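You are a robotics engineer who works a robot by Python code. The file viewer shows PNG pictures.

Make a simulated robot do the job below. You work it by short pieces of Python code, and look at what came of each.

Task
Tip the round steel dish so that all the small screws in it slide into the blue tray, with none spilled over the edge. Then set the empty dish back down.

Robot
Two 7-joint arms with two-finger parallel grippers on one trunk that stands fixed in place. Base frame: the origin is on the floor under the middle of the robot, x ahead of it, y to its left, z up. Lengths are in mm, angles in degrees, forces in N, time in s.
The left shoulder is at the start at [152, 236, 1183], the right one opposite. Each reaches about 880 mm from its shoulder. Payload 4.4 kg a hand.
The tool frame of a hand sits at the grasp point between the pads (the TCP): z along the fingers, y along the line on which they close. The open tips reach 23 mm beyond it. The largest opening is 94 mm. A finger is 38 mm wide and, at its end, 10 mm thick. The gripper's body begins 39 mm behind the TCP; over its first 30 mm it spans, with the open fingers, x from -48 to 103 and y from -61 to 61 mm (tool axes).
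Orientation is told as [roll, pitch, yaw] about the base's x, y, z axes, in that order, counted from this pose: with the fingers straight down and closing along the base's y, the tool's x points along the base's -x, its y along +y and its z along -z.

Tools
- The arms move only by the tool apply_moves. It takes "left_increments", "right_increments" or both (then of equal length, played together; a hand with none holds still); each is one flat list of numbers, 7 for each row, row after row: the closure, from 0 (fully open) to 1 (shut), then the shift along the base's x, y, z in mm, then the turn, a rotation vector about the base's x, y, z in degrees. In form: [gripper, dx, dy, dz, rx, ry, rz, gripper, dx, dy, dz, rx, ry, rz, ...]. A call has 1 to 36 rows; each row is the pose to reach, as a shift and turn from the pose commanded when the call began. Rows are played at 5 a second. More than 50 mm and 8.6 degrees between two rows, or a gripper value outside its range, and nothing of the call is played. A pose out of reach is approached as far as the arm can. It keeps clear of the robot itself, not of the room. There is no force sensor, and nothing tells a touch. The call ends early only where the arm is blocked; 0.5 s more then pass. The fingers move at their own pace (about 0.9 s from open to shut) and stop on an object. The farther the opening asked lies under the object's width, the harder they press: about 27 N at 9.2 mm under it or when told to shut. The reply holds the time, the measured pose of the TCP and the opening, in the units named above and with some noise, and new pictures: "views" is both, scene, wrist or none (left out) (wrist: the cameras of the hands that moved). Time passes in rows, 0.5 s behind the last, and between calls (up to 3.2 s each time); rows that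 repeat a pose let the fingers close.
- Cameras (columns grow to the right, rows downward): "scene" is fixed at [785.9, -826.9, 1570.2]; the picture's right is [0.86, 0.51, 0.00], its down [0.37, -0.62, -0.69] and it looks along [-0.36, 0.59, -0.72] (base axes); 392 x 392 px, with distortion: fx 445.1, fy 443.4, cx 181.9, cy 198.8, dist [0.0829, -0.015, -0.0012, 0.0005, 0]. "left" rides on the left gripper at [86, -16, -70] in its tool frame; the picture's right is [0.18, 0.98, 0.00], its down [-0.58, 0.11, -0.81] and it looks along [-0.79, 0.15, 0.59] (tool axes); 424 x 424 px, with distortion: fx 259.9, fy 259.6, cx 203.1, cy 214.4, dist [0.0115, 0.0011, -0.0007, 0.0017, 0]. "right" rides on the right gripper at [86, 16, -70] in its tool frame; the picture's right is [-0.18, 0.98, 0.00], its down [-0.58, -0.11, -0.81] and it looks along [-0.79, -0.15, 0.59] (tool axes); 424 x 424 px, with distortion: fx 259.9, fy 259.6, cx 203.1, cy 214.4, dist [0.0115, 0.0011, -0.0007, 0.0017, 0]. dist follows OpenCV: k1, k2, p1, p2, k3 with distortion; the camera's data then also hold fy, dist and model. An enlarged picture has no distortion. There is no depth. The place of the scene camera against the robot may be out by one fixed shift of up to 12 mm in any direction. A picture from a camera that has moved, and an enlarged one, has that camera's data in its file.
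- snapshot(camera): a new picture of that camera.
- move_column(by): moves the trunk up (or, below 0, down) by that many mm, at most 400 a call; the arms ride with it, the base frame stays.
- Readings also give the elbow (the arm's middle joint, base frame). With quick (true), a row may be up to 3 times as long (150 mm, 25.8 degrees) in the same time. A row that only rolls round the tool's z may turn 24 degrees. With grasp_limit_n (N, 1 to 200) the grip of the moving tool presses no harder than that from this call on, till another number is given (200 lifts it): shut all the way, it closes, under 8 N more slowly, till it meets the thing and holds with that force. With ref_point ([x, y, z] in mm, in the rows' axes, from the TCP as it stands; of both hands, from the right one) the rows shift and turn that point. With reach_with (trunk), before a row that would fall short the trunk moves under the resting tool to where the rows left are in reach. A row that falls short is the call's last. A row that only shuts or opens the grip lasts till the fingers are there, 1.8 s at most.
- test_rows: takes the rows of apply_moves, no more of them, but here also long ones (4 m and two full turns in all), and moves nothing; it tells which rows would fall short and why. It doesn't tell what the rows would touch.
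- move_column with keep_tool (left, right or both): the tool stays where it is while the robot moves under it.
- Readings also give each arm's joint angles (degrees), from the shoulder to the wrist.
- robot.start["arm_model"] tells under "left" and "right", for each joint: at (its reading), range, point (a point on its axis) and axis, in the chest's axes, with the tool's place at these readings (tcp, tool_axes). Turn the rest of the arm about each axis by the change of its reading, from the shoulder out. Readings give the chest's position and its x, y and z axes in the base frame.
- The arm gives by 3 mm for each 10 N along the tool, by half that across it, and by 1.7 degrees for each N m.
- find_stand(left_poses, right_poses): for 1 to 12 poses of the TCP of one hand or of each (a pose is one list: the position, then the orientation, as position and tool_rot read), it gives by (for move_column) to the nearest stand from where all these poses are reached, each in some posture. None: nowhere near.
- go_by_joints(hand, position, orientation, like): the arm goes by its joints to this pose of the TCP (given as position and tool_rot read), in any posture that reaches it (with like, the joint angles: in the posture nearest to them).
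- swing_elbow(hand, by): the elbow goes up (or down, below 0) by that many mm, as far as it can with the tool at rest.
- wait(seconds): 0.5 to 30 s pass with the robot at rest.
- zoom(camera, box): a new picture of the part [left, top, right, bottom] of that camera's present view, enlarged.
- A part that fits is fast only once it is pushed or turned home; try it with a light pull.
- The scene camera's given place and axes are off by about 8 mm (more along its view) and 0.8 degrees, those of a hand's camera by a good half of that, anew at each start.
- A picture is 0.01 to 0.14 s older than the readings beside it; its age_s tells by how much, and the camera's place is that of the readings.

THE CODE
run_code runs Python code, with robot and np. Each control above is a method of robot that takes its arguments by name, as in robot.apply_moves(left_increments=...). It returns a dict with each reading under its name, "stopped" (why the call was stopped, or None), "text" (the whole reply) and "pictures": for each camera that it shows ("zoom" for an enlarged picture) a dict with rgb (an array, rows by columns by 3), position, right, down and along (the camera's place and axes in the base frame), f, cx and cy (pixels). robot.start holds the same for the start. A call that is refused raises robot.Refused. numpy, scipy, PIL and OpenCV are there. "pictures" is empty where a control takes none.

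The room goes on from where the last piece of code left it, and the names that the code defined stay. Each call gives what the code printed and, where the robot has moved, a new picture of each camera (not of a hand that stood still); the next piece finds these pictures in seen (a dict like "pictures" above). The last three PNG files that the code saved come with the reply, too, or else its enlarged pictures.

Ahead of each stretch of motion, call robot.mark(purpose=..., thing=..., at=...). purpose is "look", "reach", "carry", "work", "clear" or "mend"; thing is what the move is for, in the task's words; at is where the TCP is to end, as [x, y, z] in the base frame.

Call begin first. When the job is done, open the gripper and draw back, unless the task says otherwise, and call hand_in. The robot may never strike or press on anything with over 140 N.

Request:
begin()

```text
The code runs in /workdir/runs/start0.
time_s: 0.0
left_position: [454.3, -70.7, 1172.9]
left_tool_rot: [0.0, 0.0, 0.0]
left_width: 93.9
left_joint angles: [110.1, 30.7, -54.6, 111.7, 103.6, -105.9, 107.5]
left_elbow: [526.2, 251.8, 1232.8]
right_position: [299.0, -438.9, 1208.7]
right_tool_rot: [0.1, 0.0, 0.0]
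right_width: 94.1
right_joint angles: [-38.3, 83.9, 92.9, 134.9, -57.1, 115.2, -140.7]
right_elbow: [47.5, -609.2, 1209.7]
trunk travel left (down, up): [-175.0, 213.0]
chest position: [104.6, 0.7, 1167.1]
chest axes: [[0.9576, 0.0, -0.2881], [0.0, 1.0, 0.0], [0.2881, 0.0, 0.9576]]
at 0 s; pictures: scene, right, left
```

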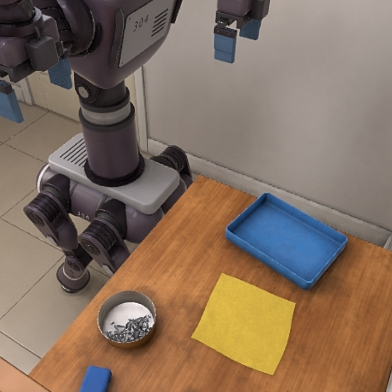

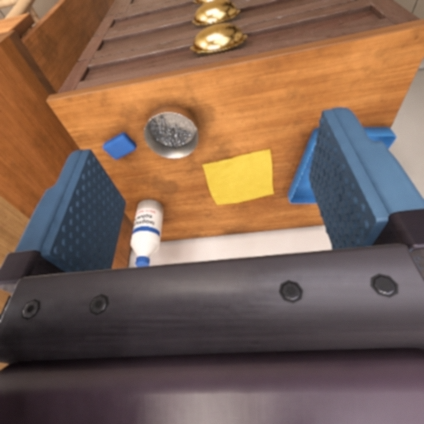

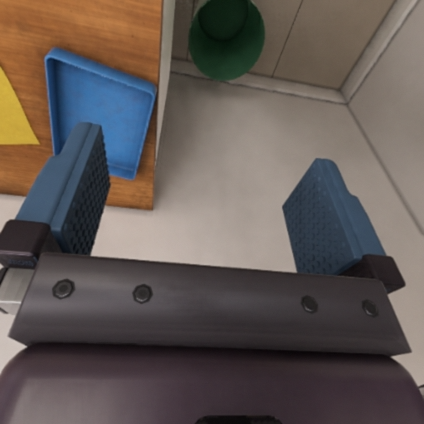

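```python
import json
s=robot.start
for k,v in s.items():
    if k not in('pictures','text'): print(k,v)
for k,p in s['pictures'].items():
    print(k,{a:b for a,b in p.items() if a!='rgb'})
z1=robot.zoom(camera='scene',box=[80,275,175,370])
z2=robot.zoom(camera='scene',box=[210,175,360,325])
z3=robot.zoom(camera='right',box=[125,90,215,180])
print(z1['text'])
print({a:b for a,b in z1['pictures']['zoom'].items() if a!='rgb'}, z1['pictures']['zoom']['rgb'].shape)
```

```text
stopped None
time_s 0.0
left_position [454.3, -70.7, 1172.9]
left_tool_rot [0.0, 0.0, 0.0]
left_width 93.9
left_joint angles [110.1, 30.7, -54.6, 111.7, 103.6, -105.9, 107.5]
left_elbow [526.2, 251.8, 1232.8]
right_position [299.0, -438.9, 1208.7]
right_tool_rot [0.1, 0.0, 0.0]
right_width 94.1
right_joint angles [-38.3, 83.9, 92.9, 134.9, -57.1, 115.2, -140.7]
right_elbow [47.5, -609.2, 1209.7]
trunk travel left (down, up) [-175.0, 213.0]
chest position [104.6, 0.7, 1167.1]
chest axes [[0.9576, 0.0, -0.2881], [0.0, 1.0, 0.0], [0.2881, 0.0, 0.9576]]
arm_model {'left': {'at': [110.09, 30.65, -54.63, 111.67, 103.58, -105.93, 107.53], 'range': [[-66.0, 170.0], [-23.0, 147.0], [-147.0, 147.0], [2.0, 144.0], [-164.0, 164.0], [-115.0, 115.0], [-172.0, 172.0]], 'point': [[20.0, 170.8, 0.0], [40.5, 236.1, 28.0], [143.1, 250.0, 71.6], [381.8, 252.7, 184.3], [369.1, 144.0, 219.6], [285.3, -71.5, 261.8], [301.2, -71.5, 209.1]], 'axis': [[0.0, -0.9553, -0.2955], [-0.3435, -0.2775, 0.8972], [-0.9133, -0.1237, -0.388], [0.4067, -0.3252, -0.8537], [0.3564, 0.9169, -0.1794], [-0.9131, 0.3012, -0.2747], [-0.2881, 0.0, 0.9576]], 'slides': [False, False, False, False, False, False, False], 'tcp': [332.0, -71.5, 106.7], 'tool_axes': [[-0.9576, 0.0, -0.2881], [0.0, 1.0, 0.0], [0.2881, 0.0, -0.9576]]}, 'right': {'at': [-38.28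, 83.9, 92.93, 134.93, -57.15, 115.16, -140.66], 'range': [[-66.0, 170.0], [-23.0, 147.0], [-147.0, 147.0], [2.0, 144.0], [-164.0, 164.0], [-115.0, 115.0], [-172.0, 172.0]], 'point': [[20.0, -170.8, 0.0], [6.5, -243.4, 4.5], [-21.0, -352.3, 1.7], [-68.5, -611.2, 21.5], [-1.7, -572.8, 107.0], [126.8, -437.8, 250.1], [142.6, -437.7, 197.4]], 'axis': [[0.0, -0.9553, 0.2955], [-0.785, 0.1831, 0.5918], [-0.245, -0.9692, -0.0251], [-0.8131, 0.1912, 0.5498], [0.5469, 0.5747, 0.6088], [-0.6087, 0.7722, -0.1821], [0.2877, 0.0009, -0.9577]], 'slides': [False, False, False, False, False, False, False], 'tcp': [173.4, -437.6, 94.9], 'tool_axes': [[-0.9577, -0.002, -0.2877], [-0.0022, 1.0, 0.0003], [0.2877, 0.0009, -0.9577]]}}
scene {'position': array([ 785.9, -826.9, 1570.2]), 'right': array([0.858 , 0.5137, 0.    ]), 'down': array([ 0.3702, -0.6184, -0.6932]), 'along': array([-0.3561,  0.5947, -0.7207]), 'f': 445.1, 'cx': 181.9, 'cy': 198.8, 'fy': 443.4, 'dist': array([ 0.0829, -0.015 , -0.0012,  0.0005,  0.    ]), 'model': 'radial', 'age_s': 0.084}
right {'position': array([ 212.7, -422.2, 1279. ]), 'right': array([1.823e-01, 9.833e-01, 9.000e-04]), 'down': array([ 0.5809, -0.1085,  0.8067]), 'along': array([ 0.7934, -0.1465, -0.5909]), 'f': 259.9, 'cx': 203.1, 'cy': 214.4, 'fy': 259.6, 'dist': array([ 0.0115,  0.0011, -0.0007,  0.0017,  0.    ]), 'model': 'radial', 'age_s': 0.033}
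left {'position': array([ 367.2,  -87.2, 1243.4]), 'right': array([-1.848e-01,  9.828e-01,  4.000e-04]), 'down': array([0.5812, 0.1089, 0.8064]), 'along': array([ 0.7925,  0.1493, -0.5913]), 'f': 259.9, 'cx': 203.1, 'cy': 214.4, 'fy': 259.6, 'dist': array([ 0.0115,  0.0011, -0.0007,  0.0017,  0.    ]), 'model': 'radial', 'age_s': 0.026}
4.15 times; it has an f, cx and cy of its own
{'position': array([ 785.9, -826.9, 1570.2]), 'right': array([0.858 , 0.5137, 0.    ]), 'down': array([ 0.3702, -0.6184, -0.6932]), 'along': array([-0.3561,  0.5947, -0.7207]), 'f': 1847.3, 'cx': 420.3, 'cy': -315.0, 'age_s': 0.084} (392, 392, 3)
at 0 s; pictures: 002_zoom.png, 003_zoom.png, 004_zoom.png
```

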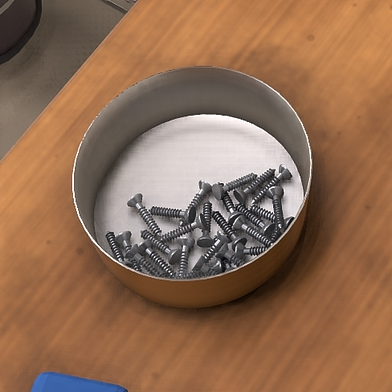

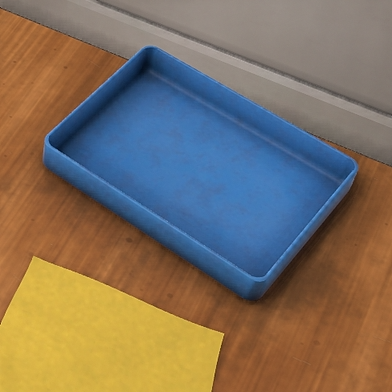

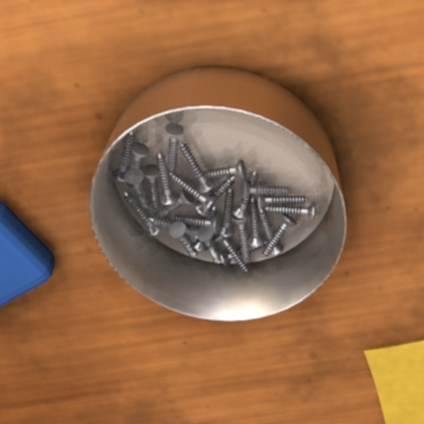

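```python
import cv2
from PIL import Image
def ray(p,u,v):
    if 'dist' in p and p.get('dist') is not None:
        K=np.array([[p['f'],0,p['cx']],[0,p.get('fy',p['f']),p['cy']],[0,0,1]])
        x,y=cv2.undistortPoints(np.array([[[u,v]]],float),K,np.array(p['dist'],float))[0,0]
    else:
        x,y=(u-p['cx'])/p['f'],(v-p['cy'])/p.get('fy',p['f'])
    d=np.array(p['right'])*x+np.array(p['down'])*y+np.array(p['along'])
    return np.array(p['position'],float),d/np.linalg.norm(d)
def atz(p,u,v,z):
    o,d=ray(p,u,v); return o+d*(z-o[2])/d[2]
def tri(*obs):
    A=np.zeros((3,3));b=np.zeros(3);rs=[]
    for p,u,v in obs:
        o,d=ray(p,u,v);M=np.eye(3)-np.outer(d,d);A+=M;b+=M@o;rs.append((o,M))
    X=np.linalg.solve(A,b)
    return X,[np.linalg.norm(M@(X-o)) for o,M in rs]
def proj(p,X):
    X=np.atleast_2d(X)-np.array(p['position'])
    c=np.stack([X@p['right'],X@p['down'],X@p['along']],1)
    if 'dist' in p and p.get('dist') is not None:
        K=np.array([[p['f'],0,p['cx']],[0,p.get('fy',p['f']),p['cy']],[0,0,1]])
        return cv2.projectPoints(c,np.zeros(3),np.zeros(3),K,np.array(p['dist'],float))[0][:,0]
    return np.stack([c[:,0]/c[:,2]*p['f']+p['cx'],c[:,1]/c[:,2]*p.get('fy',p['f'])+p['cy']],1)
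def save(p,name,k=2):
    im=p['rgb'] if isinstance(p,dict) else p
    Image.fromarray(np.asarray(im).astype(np.uint8)).resize((im.shape[1]*k,im.shape[0]*k),Image.BICUBIC).save(name)
Zd_s=z1['pictures']['zoom'];Zt_s=z2['pictures']['zoom'];Zd_r=z3['pictures']['zoom']
Zt_l=robot.zoom(camera='left',box=[20,35,180,195])['pictures']['zoom']
Zc_r=robot.zoom(camera='right',box=[190,110,320,240])['pictures']['zoom']
Zc_s=robot.zoom(camera='scene',box=[180,260,310,390])['pictures']['zoom']
save(Zt_l,'a.png');save(Zc_r,'b.png');save(Zc_s,'c.png')
```

```text
at 0 s; pictures: a.png, b.png, c.png
```

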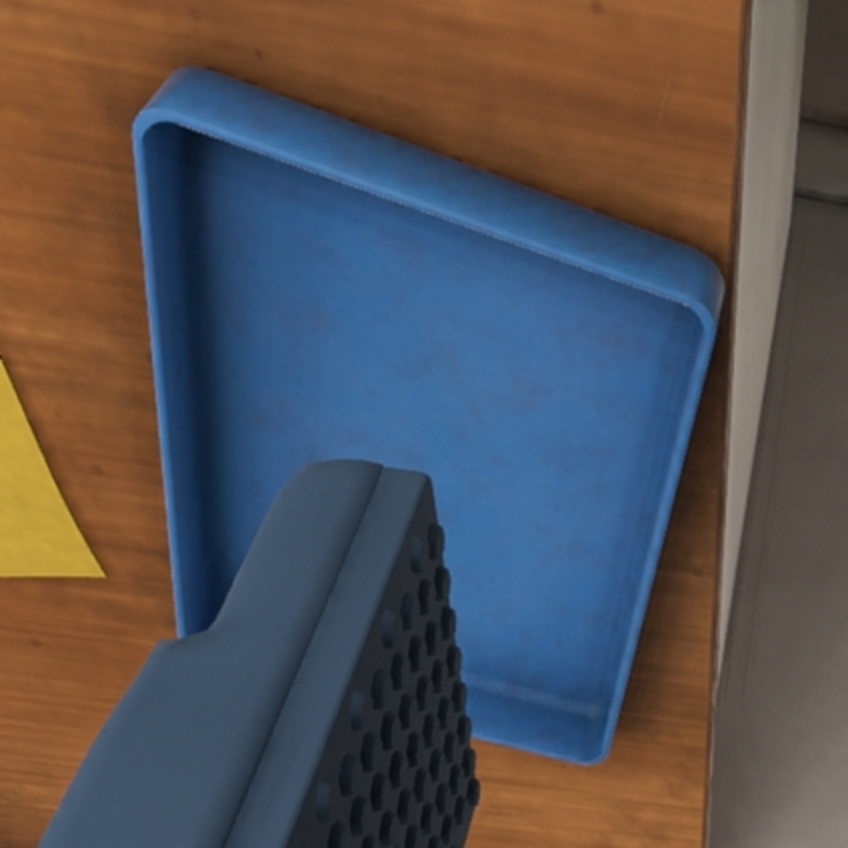

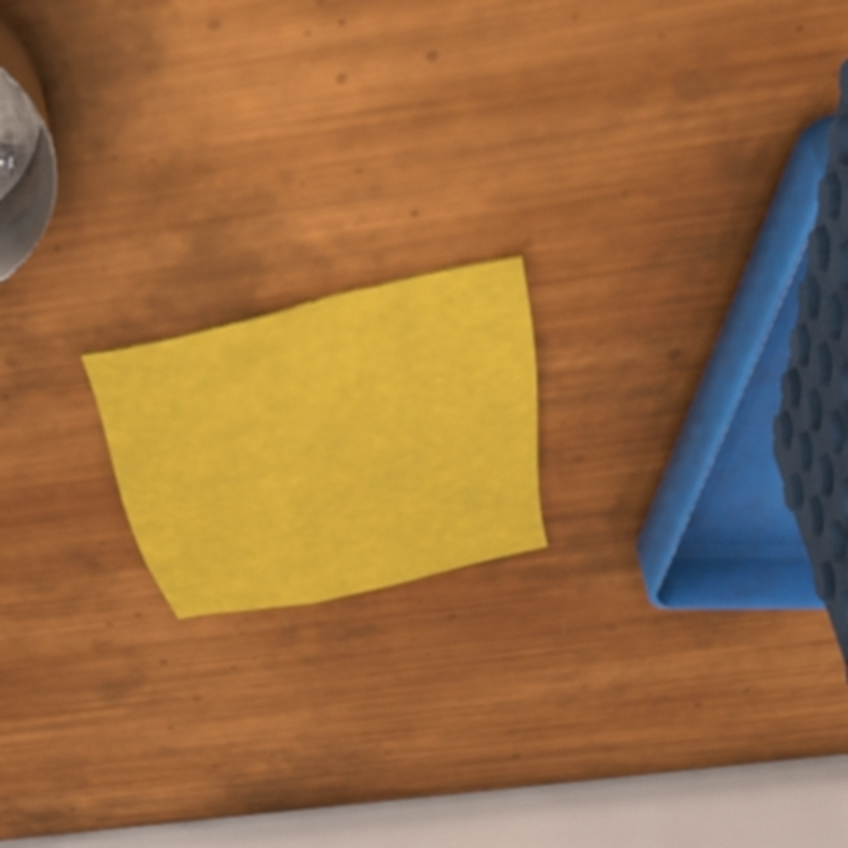

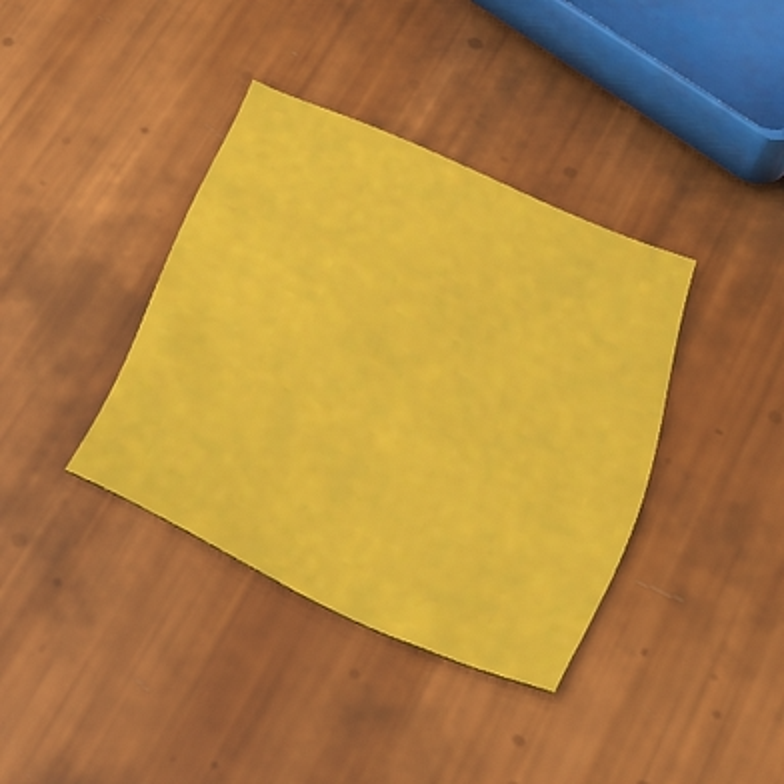

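```python
h=lambda u,v:((u+.5)/2-.5,(v+.5)/2-.5)
cs=[(253,80),(696,261),(556,692),(66,469)];cr=[(522,256),(547,546),(178,618),(82,355)]
for a,b in zip(cs,cr):
    print(tri((Zc_s,*h(*a)),(Zc_r,*h(*b))))
print('l-r',tri((Zt_l,*h(106,577)),(Zc_r,*h(547,546))))
print('l-s',tri((Zt_l,*h(106,577)),(Zc_s,*h(696,261))))
# tray rim corners
for a,b in [((47,139),(141,117)),((149,46),(712,309)),((357,164),(600,762))]:
    print('tray',tri((Zt_s,*a),(Zt_l,*h(*b))))
print('tray',tri((Zt_s,261,279),(Zc_r,*h(657,604))))
save(Zd_s,'a.png',3);save(Zd_r,'b.png',2);save(Zt_s,'c.png',2)
```

```text
(array([ 595.80400568, -351.92393601,  838.6277107 ]), [np.float64(3.728970756991391), np.float64(3.728970756991476)])
(array([ 743.29114081, -340.24127339,  839.15948891]), [np.float64(4.791863571874722), np.float64(4.791863571874688)])
(array([ 759.28075859, -488.64262198,  842.06250136]), [np.float64(4.0167041523303), np.float64(4.0167041523301314)])
(array([ 611.96478572, -500.68415968,  839.3247651 ]), [np.float64(3.246105511755589), np.float64(3.246105511755579)])
l-r (array([ 744.77155287, -335.80690978,  839.4373055 ]), [np.float64(1.6794589665750055), np.float64(1.6794589665752195)])
l-s (array([ 744.19914927, -339.42697948,  833.76144458]), [np.float64(3.4351110838123877), np.float64(3.4351110838122643)])
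tray (array([ 560.95857593, -266.79810196,  863.27431911]), [np.float64(1.6307727545352237), np.float64(1.6307727545351685)])
tray (array([ 587.53922783, -122.76941178,  857.92917564]), [np.float64(2.583937536888153), np.float64(2.583937536888121)])
tray (array([ 780.1517183 , -159.83128155,  860.22485108]), [np.float64(3.740564796224578), np.float64(3.7405647962244197)])
tray (array([ 751.45222965, -303.12197124,  867.27787022]), [np.float64(4.890747495965197), np.float64(4.89074749596532)])
at 0 s; pictures: a.png, b.png, c.png
```

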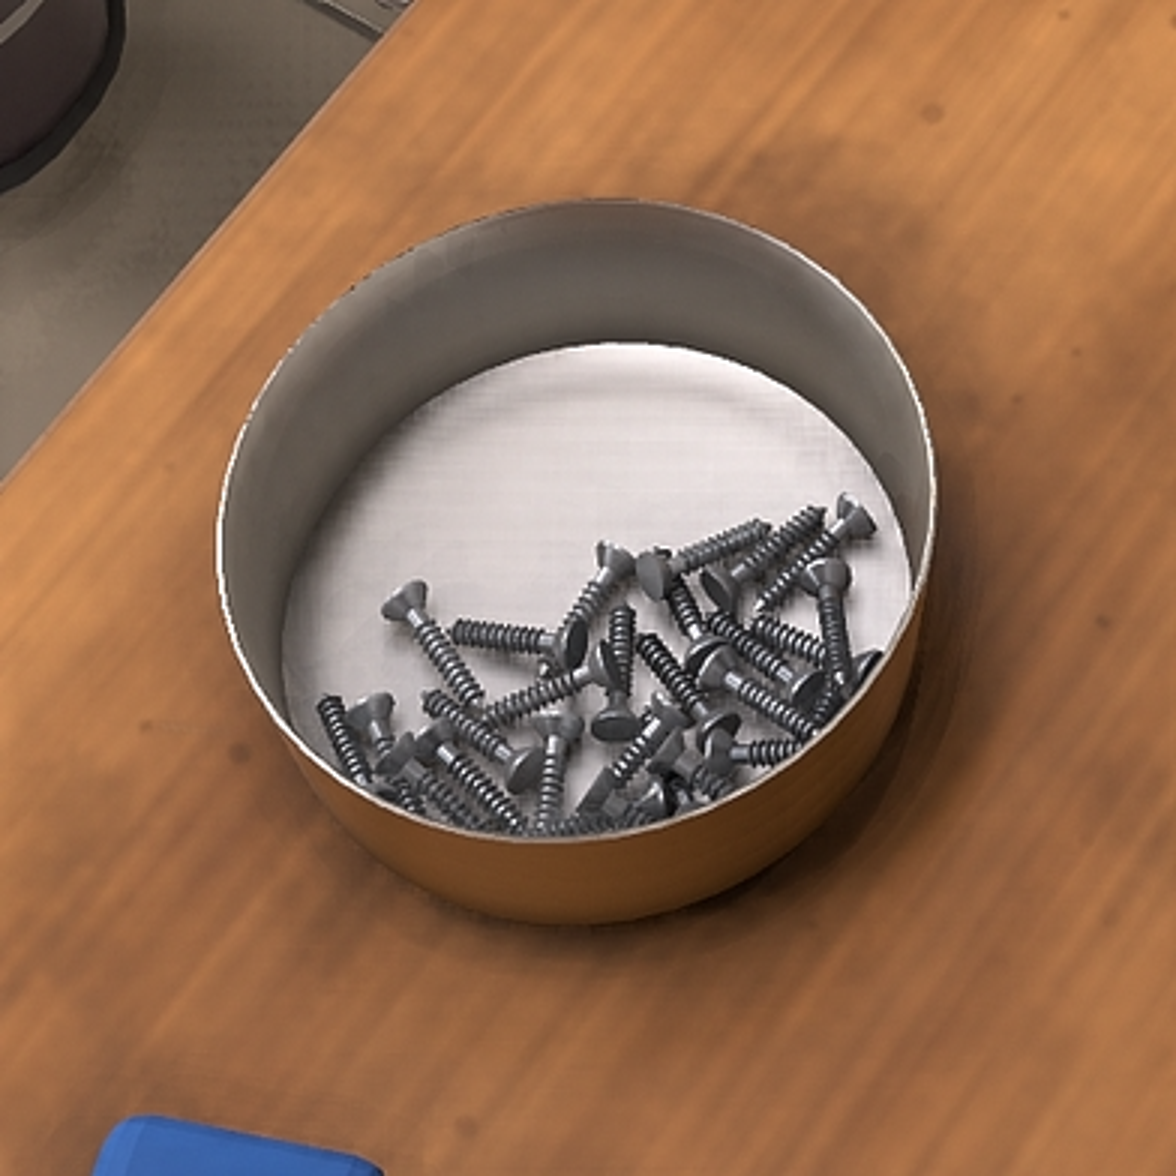

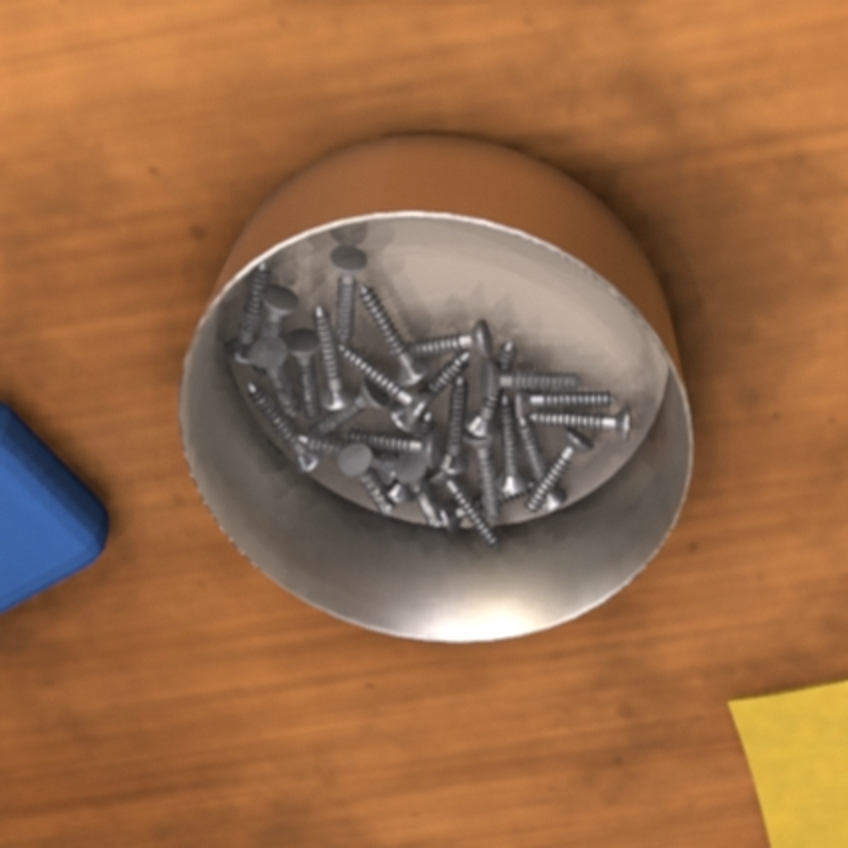

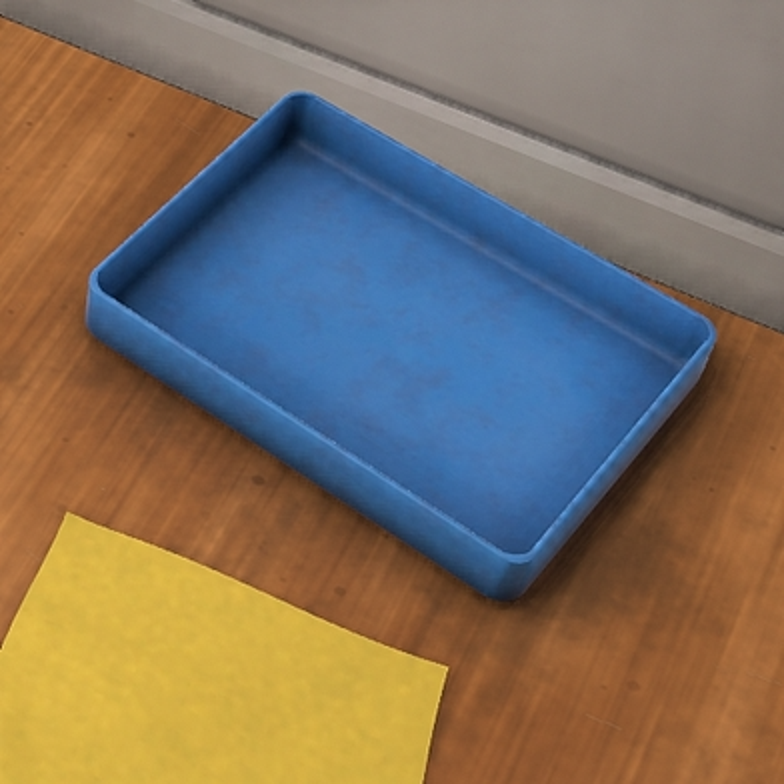

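```python
from scipy.optimize import least_squares
t=lambda u,v:((u+.5)/3-.5,(v+.5)/3-.5)
rim_s=[t(*a) for a in [(620,199),(480,217),(360,281),(260,392),(219,530),(240,652),(300,747),(400,812),(540,841),(660,824),(780,767),(880,662),(934,520),(920,410),(860,303),(760,231)]]
rim_r=[h(*a) for a in [(410,213),(300,236),(220,297),(182,400),(203,497),(280,584),(380,633),(460,641),(560,622),(650,560),(691,450),(675,370),(600,277),(500,226)]]
bot_s=[t(*a) for a in [(620,343),(500,364),(400,420),(320,512),(283,630),(740,369),(840,442),(900,540)]]
outb_s=[t(*a) for a in [(400,878),(480,912),(570,924),(680,908),(780,856)]]
bot_r=[h(*a) for a in [(350,503),(420,524),(520,522),(600,489),(650,430),(280,455)]]
outb_r=[h(*a) for a in [(430,133),(350,146),(280,189),(510,146),(590,192)]]
def fitc(obs,x0):
    def r(x):
        return np.concatenate([[np.hypot(*(atz(p,u,v,x[2])[:2]-x[:2]))-x[3] for u,v in pts] for p,pts in obs])
    o=least_squares(r,x0);return o.x.round(1),np.abs(o.fun).max().round(2)
print('rim',fitc([(Zd_s,rim_s),(Zd_r,rim_r)],[550,-600,880,50]))
print('bot',fitc([(Zd_s,bot_s),(Zd_r,bot_r)],[550,-600,840,50]))
print('outb',fitc([(Zd_s,outb_s),(Zd_r,outb_r)],[550,-600,840,50]))
def fit1(p,pts,z):
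    P=np.array([atz(p,u,v,z)[:2] for u,v in pts])
    o=least_squares(lambda x:np.hypot(*(P-x[:2]).T)-x[2],[*P.mean(0),50]);return o.x.round(1),np.abs(o.fun).max().round(2)
for z in (870,875,880,885):print(z,fit1(Zd_s,rim_s,z),fit1(Zd_r,rim_r,z))
for z in (835,840,845):print(z,fit1(Zd_s,bot_s+outb_s,z),fit1(Zd_r,bot_r+outb_r,z))
S=s['pictures']['scene'];Rr=s['pictures']['right'];L=s['pictures']['left']
print('blue thing',[atz(Rr,u,v,850).round() for u,v in [(104,146),(123,132),(136,147),(116,159)]])
print('bottle',[atz(Rr,u,v,838).round() for u,v in [(150,205),(138,210),(163,210)]])
print('table',[atz(Rr,u,v,838).round() for u,v in [(49,97),(423,21),(160,241),(325,225),(130,215)]],[atz(S,u,v,838).round() for u,v in [(199,175),(30,370),(391,250)]],[atz(L,u,v,838).round() for u,v in [(162,5),(153,209),(5,194)]])
save(Rr,'a.png',2)
Zb=robot.zoom(camera='right',box=[0,0,280,280])['pictures']['zoom'];save(Zb,'b.png',2)
save(S,'c.png',2)
```

```text
rim (array([ 504.5, -539.2,  872.7,   50.3]), np.float64(2.97))
bot (array([ 524.3, -553.4,  894.2,   39.1]), np.float64(30.54))
outb (array([ 536. , -562.3,  766.4,   41.4]), np.float64(20.31))
870 (array([ 502.3, -540. ,   49.8]), np.float64(0.31)) (array([ 507.8, -537.7,   51.3]), np.float64(0.84))
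875 (array([ 504.3, -542.1,   49.5]), np.float64(0.3)) (array([ 504.2, -536.3,   50.6]), np.float64(0.83))
880 (array([ 506.3, -544.1,   49.1]), np.float64(0.3)) (array([ 500.6, -534.8,   50. ]), np.float64(0.82))
885 (array([ 508.4, -546.2,   48.8]), np.float64(0.3)) (array([ 497. , -533.4,   49.4]), np.float64(0.81))
835 (array([ 501.5, -539.8,   45.6]), np.float64(0.71)) (array([ 509.2, -538.7,   47.7]), np.float64(0.94))
840 (array([ 503.4, -541.8,   45.3]), np.float64(0.71)) (array([ 505.8, -537.4,   47.1]), np.float64(0.93))
845 (array([ 505.3, -543.8,   45. ]), np.float64(0.7)) (array([ 502.5, -536.1,   46.6]), np.float64(0.92))
blue thing [array([ 518., -685.,  850.]), array([ 493., -632.,  850.]), array([ 532., -622.,  850.]), array([ 555., -677.,  850.])]
bottle [array([ 735., -666.,  838.]), array([ 751., -707.,  838.]), array([ 764., -638.,  838.])]
table [array([ 409., -736.,  838.]), array([ 407., -143.,  838.]), array([ 926., -700.,  838.]), array([ 926., -179.,  838.]), array([ 769., -739.,  838.])] [array([ 418., -133.,  838.]), array([ 411., -687.,  838.]), array([ 861., -130.,  838.])] [array([ 484., -118.,  838.]), array([ 911., -116.,  838.]), array([ 917., -463.,  838.])]
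at 0 s; pictures: a.png, b.png, c.png
```

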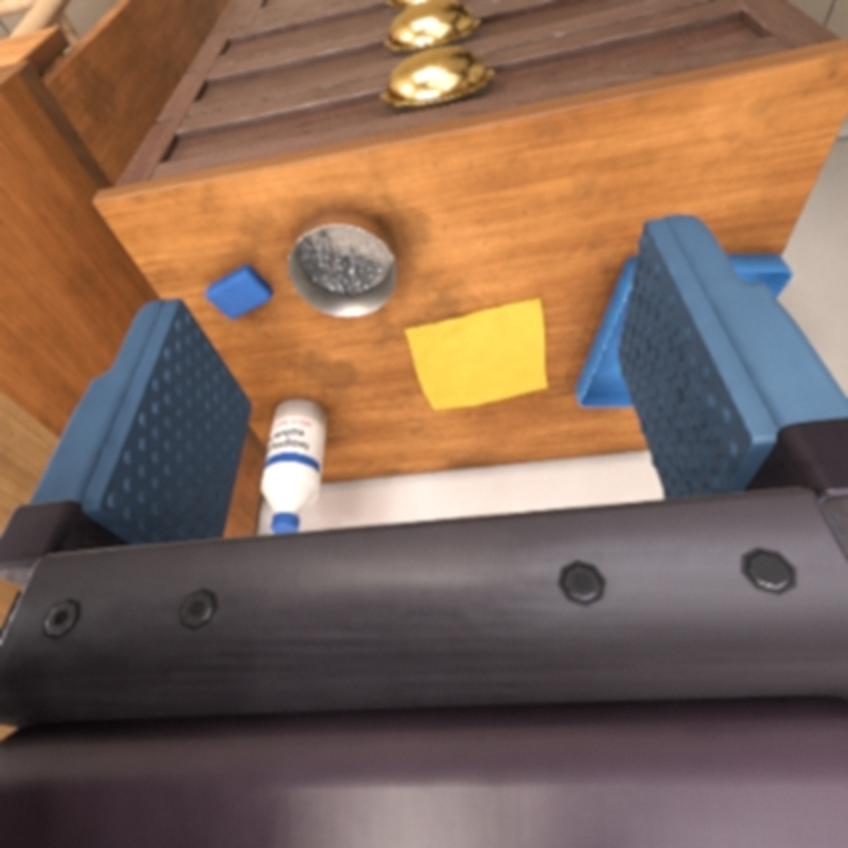

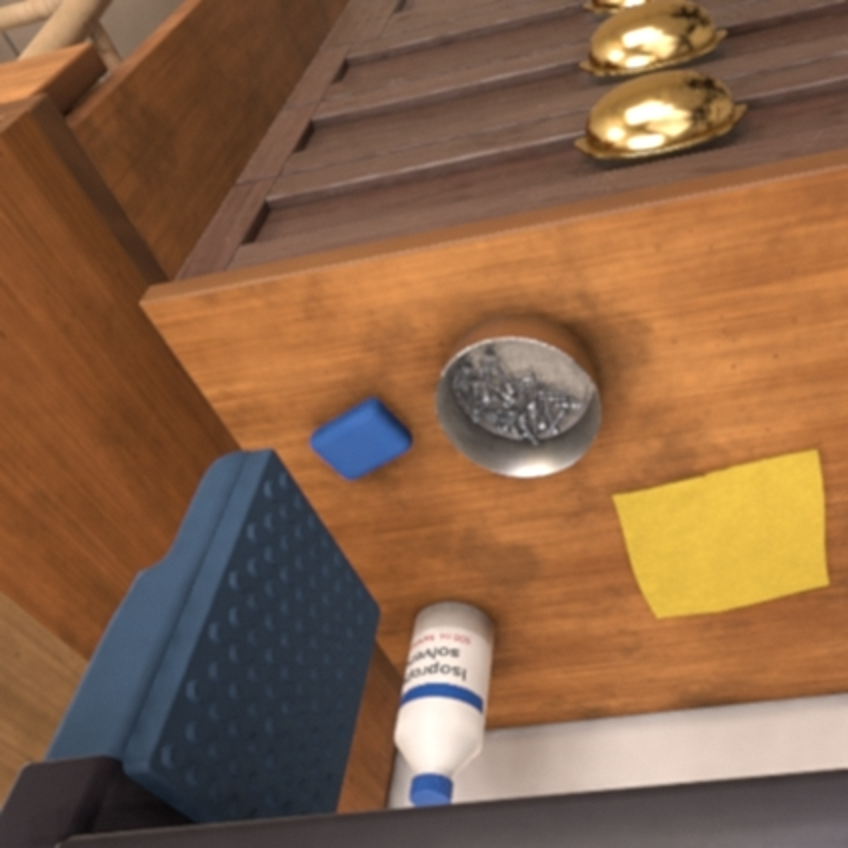

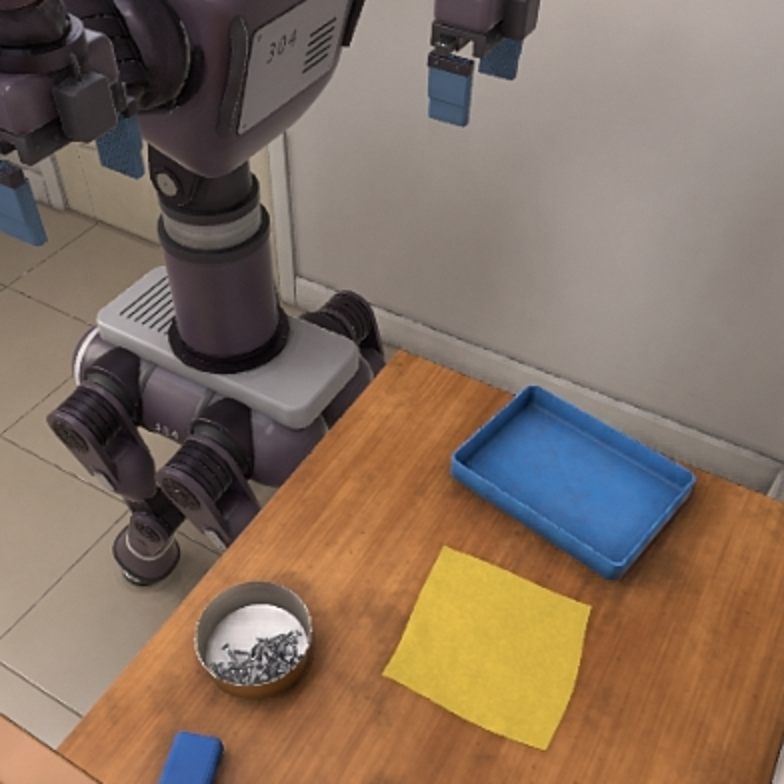

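```python
from scipy.spatial.transform import Rotation as Rot
def ortho(p,c,half,z,n=500):
    g=np.linspace(half,-half,n)
    XX,YY=np.meshgrid(c[0]+g,c[1]+g,indexing='ij')  # up=+x, left=+y
    uv=proj(p,np.stack([XX.ravel(),YY.ravel(),np.full(XX.size,z)],1)).astype(np.float32).reshape(n,n,2)
    return cv2.remap(np.ascontiguousarray(p['rgb']),uv[...,0],uv[...,1],cv2.INTER_CUBIC)
save(np.hstack([ortho(Zd_s,(504,-542),60,842),ortho(Zd_r,(505,-537),60,842)]),'a.png',1)
zz=robot.zoom(camera='scene',box=[0,0,130,130])['pictures']['zoom'];save(zz,'b.png',2)
zz2=robot.zoom(camera='scene',box=[190,0,290,100])['pictures']['zoom'];save(zz2,'c.png',2)
AM=s['arm_model']['right']
R0=np.diag([-1.,1,-1])
def rpy(r,p,y): return Rot.from_euler('xyz',[r,p,y],degrees=True).as_matrix()@R0
def torpy(R): return Rot.from_matrix(R@R0.T).as_euler('xyz',degrees=True)
def fk(q,chest=None):
    cp,ca=chest if chest else (np.array(s['chest position']),np.array(s['chest axes']).T)
    R=np.eye(3);t=np.zeros(3);pts=[]
    for i in range(7):
        a=np.array(AM['axis'][i]);a=a/np.linalg.norm(a);p=np.array(AM['point'][i])
        pts.append(R@p+t)
        Ri=Rot.from_rotvec(a*np.radians(q[i]-AM['at'][i])).as_matrix()
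        t=t+R@(p-Ri@p);R=R@Ri
    tcp=R@np.array(AM['tcp'])+t
    T=R@np.array(AM['tool_axes']).T
    return cp+ca@tcp,ca@T,np.array([cp+ca@p for p in pts])
print(fk(AM['at']))
```

```text
(array([ 297.98853, -436.9    , 1208.0197 ]), array([[-9.9997989e-01, -2.0202900e-03, -4.1185000e-04],
       [-2.0000000e-03,  1.0000000e+00,  9.0000000e-04],
       [ 4.1185000e-04,  9.2110000e-04, -9.9997989e-01]]), array([[ 123.752  , -170.1    , 1161.338  ],
       [ 112.12085, -242.7    , 1169.53655],
       [  84.98017, -351.6    , 1174.77802],
       [  45.19855, -610.5    , 1207.42325],
       [ 133.79878, -572.1    , 1270.05297],
       [ 298.07749, -437.1    , 1370.06468],
       [ 298.0247 , -437.     , 1315.04718]]))
at 0 s; pictures: a.png, b.png, c.png
```

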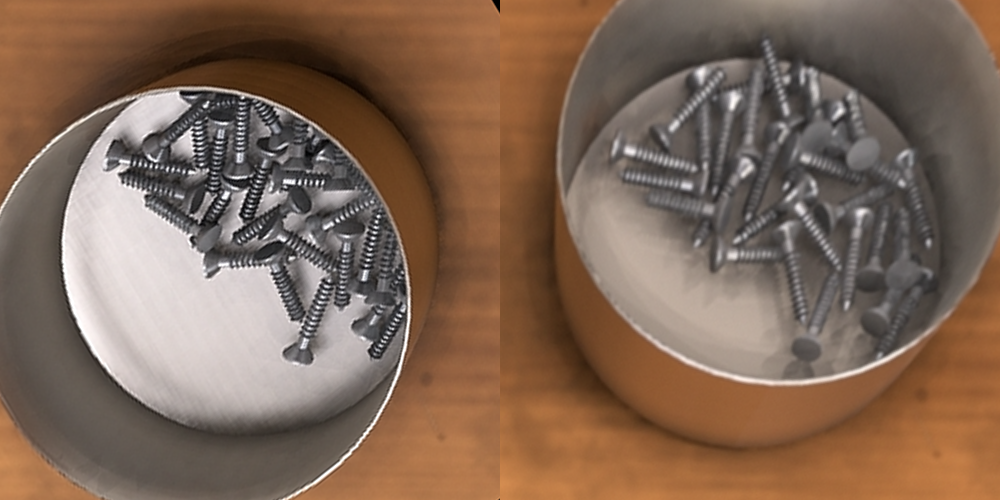

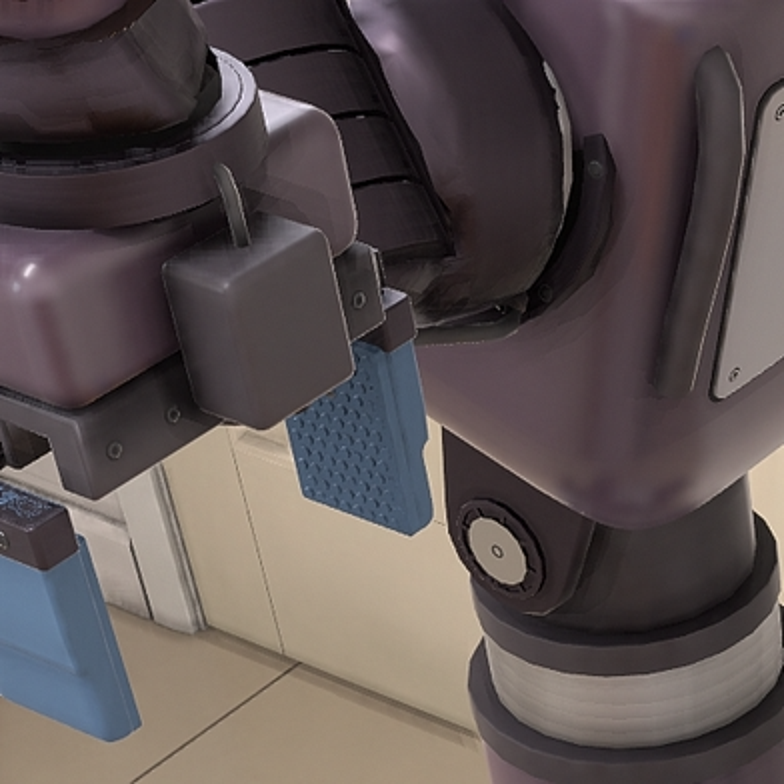

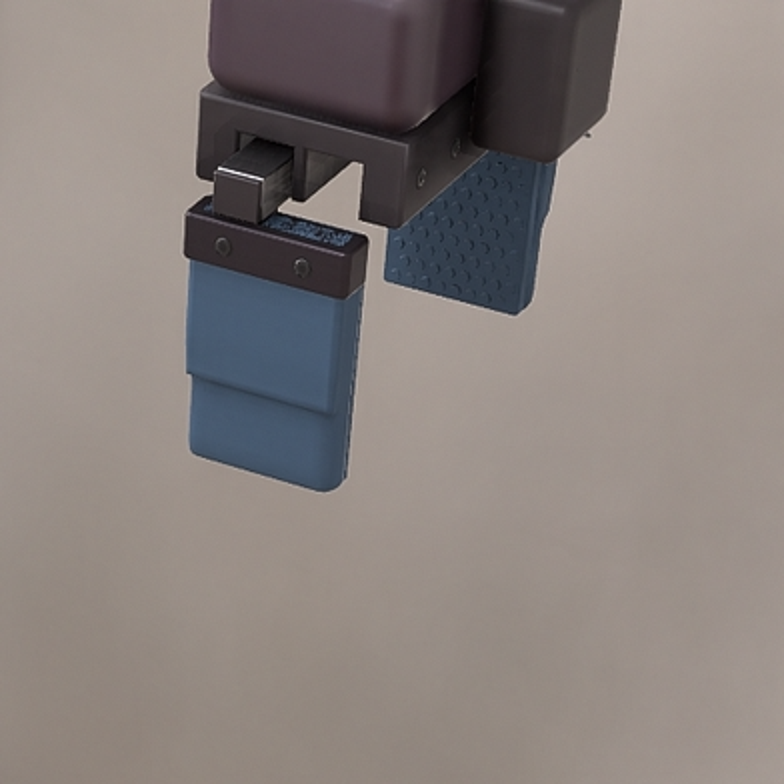

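```python
Rz=lambda a:Rot.from_euler('z',a,degrees=True).as_matrix()
Ry=lambda a:Rot.from_euler('y',a,degrees=True).as_matrix()
Rx=lambda a:Rot.from_euler('x',a,degrees=True).as_matrix()
lo=np.array(AM['range'])[:,0];hi=np.array(AM['range'])[:,1]
def ik(P,R,q0,chest=None,w=0.02):
    def r(q):
        p,T,pts=fk(q,chest)
        return np.concatenate([(p-P),Rot.from_matrix(T@R.T).as_rotvec()*300,w*(q-q0),3*((q-(lo+hi)/2)/((hi-lo)/2))**6])
    o=least_squares(r,np.clip(q0,lo+.01,hi-.01),bounds=(lo,hi))
    return o.x,np.linalg.norm(o.fun[:6])
ZT=838;H=35;Rr_=50;tau=6.5
Cd=np.array([505.,-539,ZT+H]) # rim centre
Ct=np.array([670.,-213])
def grasp_in_dish(lam,depth=26):
    # dish frame: origin rim centre, x pour dir, y toward grip
    Rg=Rx(-tau)@Ry(-lam)@R0
    l=np.radians(lam)
    # pad-plane coords (s along x, t up the wall)
    t_tcp=-depth+23*np.cos(l)+19*np.sin(l)
    s_low=23*np.sin(l)-19*np.cos(l)
    s1=s_low-depth*np.tan(l); s2=23*np.sin(l)+19*np.cos(l)
    s_tcp=-(s1+s2)/2
    P=np.array([0,Rr_-0.5,0])+Rx(-tau)@np.array([s_tcp,0,t_tcp])
    return P,Rg,(s2-s1)
for lam in (20,25,30,35):print(lam,grasp_in_dish(lam)[0].round(1),grasp_in_dish(lam)[2])
lam=30
Pg,Rg=grasp_in_dish(lam)[:2]
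def pose_pour(psi,th,lip):
    Rd=Rz(psi)@Ry(th)
    c=np.array(lip)-Rd@np.array([Rr_,0,0])
    return c+Rd@Pg,Rd@Rg
from scipy.spatial.transform import Slerp
def path_ik(poses,q0,n=4):
    q=np.array(q0);out=[]
    p0,T0,_=fk(q)
    for P,R in poses:
        sl=Slerp([0,1],Rot.from_matrix([T0,R]))
        for k in range(1,n+1):
            q,e=ik(p0+(P-p0)*k/n,sl(k/n).as_matrix(),q)
        out.append((q.round(),round(e,1),fk(q)[2][3].round(),fk(q)[2][5].round()));p0,T0=P,R
    return out
phi=130
Rd=Rz(phi-90)
G=(Cd+Rd@Pg,Rd@Rg)
o=path_ik([G],AM['at'],8);print('grasp',G[0],torpy(G[1]),o)
for psi in (40,79,110,140,169,-11,-50,-101):
    print(psi)
    for a in path_ik([pose_pour(psi,th,[*Ct,ZT+z]) for th,z in((0,90),(45,70),(90,45),(110,45),(125,45))],o[-1][0],4):print('  ',a)
```

```text
20 [-3.1 49.7  2.1] 45.17154568078578
25 [-3.7 49.8  2.9] 46.56369501942266
30 [-4.  49.9  3.4] 47.92007234273895
35 [-4.1 49.9  3.7] 49.33317367643414
grasp [ 469.87333436 -503.35192562  876.39660913] [ -7.49487545 -29.78758554  43.73941372] [(array([ -66.,  109.,   37.,  116., -116.,   10., -172.]), np.float64(28.1), array([ 176., -600., 1264.]), array([ 389., -522., 1001.]))]
40
   (array([ -58.,  146.,   53.,  117., -123.,   28., -127.]), np.float64(0.1), array([ 381., -471., 1297.]), array([ 524., -249., 1071.]))
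   (array([ -66.,  147.,   74.,  107.,  -81.,   74., -166.]), np.float64(70.0), array([ 392., -467., 1275.]), array([ 587., -217., 1134.]))
   (array([ -66.,  147.,   74.,  104.,  -71.,  106., -172.]), np.float64(214.3), array([ 392., -467., 1275.]), array([ 601., -228., 1135.]))
   (array([ -66.,  147.,   71.,  104.,  -68.,  115., -172.]), np.float64(277.8), array([ 392., -468., 1273.]), array([ 598., -236., 1118.]))
   (array([ -66.,  147.,   66.,  105.,  -66.,  115., -172.]), np.float64(331.3), array([ 391., -469., 1271.]), array([ 589., -247., 1092.]))
79
   (array([ -46.,  147.,   28.,  109., -164.,  -16., -119.]), np.float64(37.2), array([ 368., -462., 1334.]), array([ 554., -355., 1061.]))
   (array([ -64.,  147.,   67.,  120., -106.,   69., -172.]), np.float64(106.5), array([ 391., -467., 1279.]), array([ 514., -200., 1094.]))
   (array([ -66.,  147.,   71.,  124., -101.,  105., -172.]), np.float64(207.9), array([ 392., -468., 1274.]), array([ 493., -183., 1103.]))
   (array([ -66.,  147.,   68.,  124., -101.,  115., -172.]), np.float64(264.2), array([ 392., -469., 1272.]), array([ 489., -191., 1088.]))
   (array([ -66.,  147.,   63.,  124., -103.,  115., -172.]), np.float64(315.2), array([ 391., -470., 1270.]), array([ 487., -208., 1064.]))
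110
   (array([ -49.,  147.,   26.,   98., -164.,  -37., -146.]), np.float64(85.2), array([ 372., -466., 1323.]), array([ 589., -407., 1059.]))
   (array([ -43.,  147.,   28.,  125., -144.,   33., -172.]), np.float64(162.1), array([ 363., -459., 1346.]), array([ 480., -299., 1061.]))
   (array([ -61.,  147.,   51.,  134., -138.,   93., -172.]), np.float64(224.6), array([ 387., -468., 1286.]), array([ 420., -221., 1045.]))
   (array([ -66.,  147.,   56.,  136., -135.,  113., -172.]), np.float64(262.3), array([ 390., -473., 1267.]), array([ 408., -211., 1039.]))
   (array([ -66.,  147.,   51.,  133., -139.,  115., -172.]), np.float64(296.9), array([ 389., -474., 1266.]), array([ 413., -230., 1020.]))
140
   (array([ -50.,  147.,   25.,   93., -164.,  -48., -170.]), np.float64(162.8), array([ 373., -467., 1319.]), array([ 604., -434., 1062.]))
   (array([ -36.,  147.,   19.,  116., -164.,    7., -172.]), np.float64(183.3), array([ 350., -458., 1366.]), array([ 523., -356., 1083.]))
   (array([ -44.,  147.,   27.,  133., -164.,   67., -172.]), np.float64(230.3), array([ 365., -461., 1342.]), array([ 429., -288., 1048.]))
   (array([ -51.,  147.,   31.,  136., -164.,   90., -172.]), np.float64(259.5), array([ 375., -466., 1317.]), array([ 403., -275., 1029.]))
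   (array([ -57.,  147.,   35.,  136., -164.,  107., -172.]), np.float64(284.0), array([ 382., -471., 1294.]), array([ 391., -272., 1010.]))
169
   (array([ -48.,  147.,   28.,   91., -164.,  -58., -172.]), np.float64(266.5), array([ 371., -464., 1328.]), array([ 625., -425., 1094.]))
   (array([ -33.,  147.,   21.,  112., -164.,   -8., -172.]), np.float64(270.6), array([ 342., -454., 1378.]), array([ 555., -353., 1124.]))
   (array([ -33.,  147.,   24.,  133., -164.,   53., -172.]), np.float64(292.7), array([ 344., -453., 1378.]), array([ 450., -283., 1094.]))
   (array([ -38.,  147.,   27.,  137., -164.,   77., -172.]), np.float64(307.6), array([ 354., -455., 1363.]), array([ 421., -270., 1077.]))
   (array([ -43.,  147.,   29.,  138., -164.,   93., -172.]), np.float64(322.6), array([ 364., -459., 1345.]), array([ 408., -266., 1060.]))
-11
   (array([ -66.,  147.,   71.,  119., -121.,   60.,  -84.]), np.float64(75.5), array([ 392., -468., 1274.]), array([ 522., -194., 1105.]))
   (array([ -66.,  147.,   75.,  102.,  -67.,   69., -123.]), np.float64(105.9), array([ 392., -467., 1275.]), array([ 610., -232., 1144.]))
   (array([ -66.,  147.,   68.,   91.,  -33.,   91., -140.]), np.float64(206.6), array([ 392., -469., 1272.]), array([ 655., -296., 1126.]))
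   (array([ -66.,  147.,   64.,   88.,  -20.,  102., -140.]), np.float64(255.9), array([ 391., -470., 1271.]), array([ 660., -320., 1110.]))
   (array([ -66.,  147.,   61.,   88.,   -9.,  111., -137.]), np.float64(291.9), array([ 391., -471., 1269.]), array([ 657., -335., 1093.]))
-50
   (array([ -66.,  147.,   75.,  112., -107.,   72.,  -61.]), np.float64(144.3), array([ 392., -467., 1276.]), array([ 558., -198., 1132.]))
   (array([-66., 147.,  73.,  97., -59.,  62., -92.]), np.float64(113.4), array([ 392., -467., 1275.]), array([ 632., -254., 1144.]))
   (array([ -66.,  147.,   62.,   85.,  -11.,   73., -124.]), np.float64(157.9), array([ 391., -471., 1269.]), array([ 667., -344., 1102.]))
   (array([ -66.,  147.,   56.,   83.,    6.,   83., -131.]), np.float64(192.4), array([ 390., -473., 1267.]), array([ 666., -375., 1080.]))
   (array([ -66.,  147.,   52.,   83.,   18.,   91., -133.]), np.float64(222.1), array([ 389., -474., 1265.]), array([ 658., -392., 1061.]))
-101
   (array([-66., 147.,  75., 100., -86.,  80., -29.]), np.float64(190.6), array([ 392., -467., 1276.]), array([ 619., -237., 1149.]))
   (array([-66., 147.,  70.,  92., -57.,  51., -50.]), np.float64(92.7), array([ 392., -468., 1273.]), array([ 652., -285., 1135.]))
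   (array([ -66.,  147.,   53.,   85.,   18.,   44., -118.]), np.float64(64.4), array([ 390., -474., 1266.]), array([ 651., -378., 1058.]))
   (array([ -66.,  147.,   45.,   85.,   43.,   58., -139.]), np.float64(83.8), array([ 388., -477., 1263.]), array([ 633., -412., 1025.]))
   (array([ -66.,  147.,   40.,   86.,   55.,   69., -148.]), np.float64(110.3), array([ 387., -478., 1261.]), array([ 615., -428., 1005.]))
at 0 s; pictures: none, as the robot has not moved
```

```python
def cur(r=None):
    r=r or s
    return np.array(r['right_position']),rpy(*r['right_tool_rot'])
def rows_from(P0,T0,poses,g):
    out=[]
    for i,(P,R) in enumerate(poses):
        gi=g[i] if hasattr(g,'__len__') else g
        out+= [float(gi),*map(float,P-P0),*map(float,Rot.from_matrix(R@T0.T).as_rotvec(degrees=True))]
    return out
P0,T0=cur()
up=np.array([0,0,1.])
for psi in (40,79,169,-11,-60,-101):
    poses=[(G[0]+80*up,G[1]),G,(G[0]+60*up,G[1])]+[pose_pour(psi,th,[*Ct,ZT+z]) for th,z in((0,90),(45,70),(90,45),(110,45),(125,45))]
    try:
        r=robot.test_rows(right_increments=rows_from(P0,T0,poses,0.5));print(psi,r['text'])
    except robot.Refused as e: print(psi,e)
print(r.keys())
rng=np.random.default_rng(0)
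def sols(P,R,n=25):
    out=[]
    for i in range(n):
        q,e=ik(P,R,rng.uniform(lo,hi),w=0.001)
        if e<2 and all(np.abs(q-a).max()>15 for a in out): out.append(q)
    return out
for q in sols(*G):print(q.round(),fk(q)[2][3].round())
```

```text
40 right hand would fall short: row 1, 2, 3, 4, 6, 7, 8 (row 1: joint 7 at its end (1 is at the shoulder); short by 154.0 mm and 25.0 degrees; no clear posture reaches the last pose from here; with reach_with the robot looks for a place from which the rows are in reach)
79 right hand would fall short: row 1, 2, 3, 4, 5, 6, 7, 8 (row 1: joint 7 at its end (1 is at the shoulder); short by 154.0 mm and 25.0 degrees; the last pose is in reach with the trunk moved by -50.0 mm; with reach_with the robot looks for a place from which the rows are in reach)
169 right hand would fall short: row 1, 2, 3, 4, 5, 6, 7, 8 (row 1: joint 7 at its end (1 is at the shoulder); short by 154.0 mm and 25.0 degrees; another posture of the arm reaches the last pose; with reach_with the robot looks for a place from which the rows are in reach)
-11 right hand would fall short: row 1, 2, 3, 4, 7, 8 (row 1: joint 7 at its end (1 is at the shoulder); short by 154.0 mm and 25.0 degrees; no clear posture reaches the last pose from here; with reach_with the robot looks for a place from which the rows are in reach)
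-60 right hand would fall short: row 1, 2, 3, 4, 8 (row 1: joint 7 at its end (1 is at the shoulder); short by 154.0 mm and 25.0 degrees; the last pose is in reach with the trunk moved by -100.0 mm; with reach_with the robot looks for a place from which the rows are in reach)
-101 right hand would fall short: row 1, 2, 3, 4 (row 1: joint 7 at its end (1 is at the shoulder); short by 154.0 mm and 25.0 degrees; another posture of the arm reaches the last pose; with reach_with the robot looks for a place from which the rows are in reach)
dict_keys(['stopped', 'text', 'right hand would fall short', 'pictures'])
[  97.   13.  126.  118.  -53. -103. -157.] [ 518. -228. 1096.]
[-35. 100.  16. 115. -84.  23. 151.] [ 131. -614. 1227.]
[  -2.   46.   29.  117. -113.   82.  141.] [  65. -524.  917.]
[ -23.  124.  -14.  116. -136.   -6. -143.] [ 233. -565. 1321.]
[-13.  67.  20. 116.  78. -59. -32.] [  55. -592. 1037.]
[ 52. 113. -81. 119. 108. -11. -37.] [ 176. -598. 1277.]
[-15. 119. -19. 116. -21.   5.  99.] [ 208. -581. 1304.]
[103.  18. 131. 118. 122.  97.  18.] [ 525. -245. 1139.]
at 0 s; pictures: scene
```

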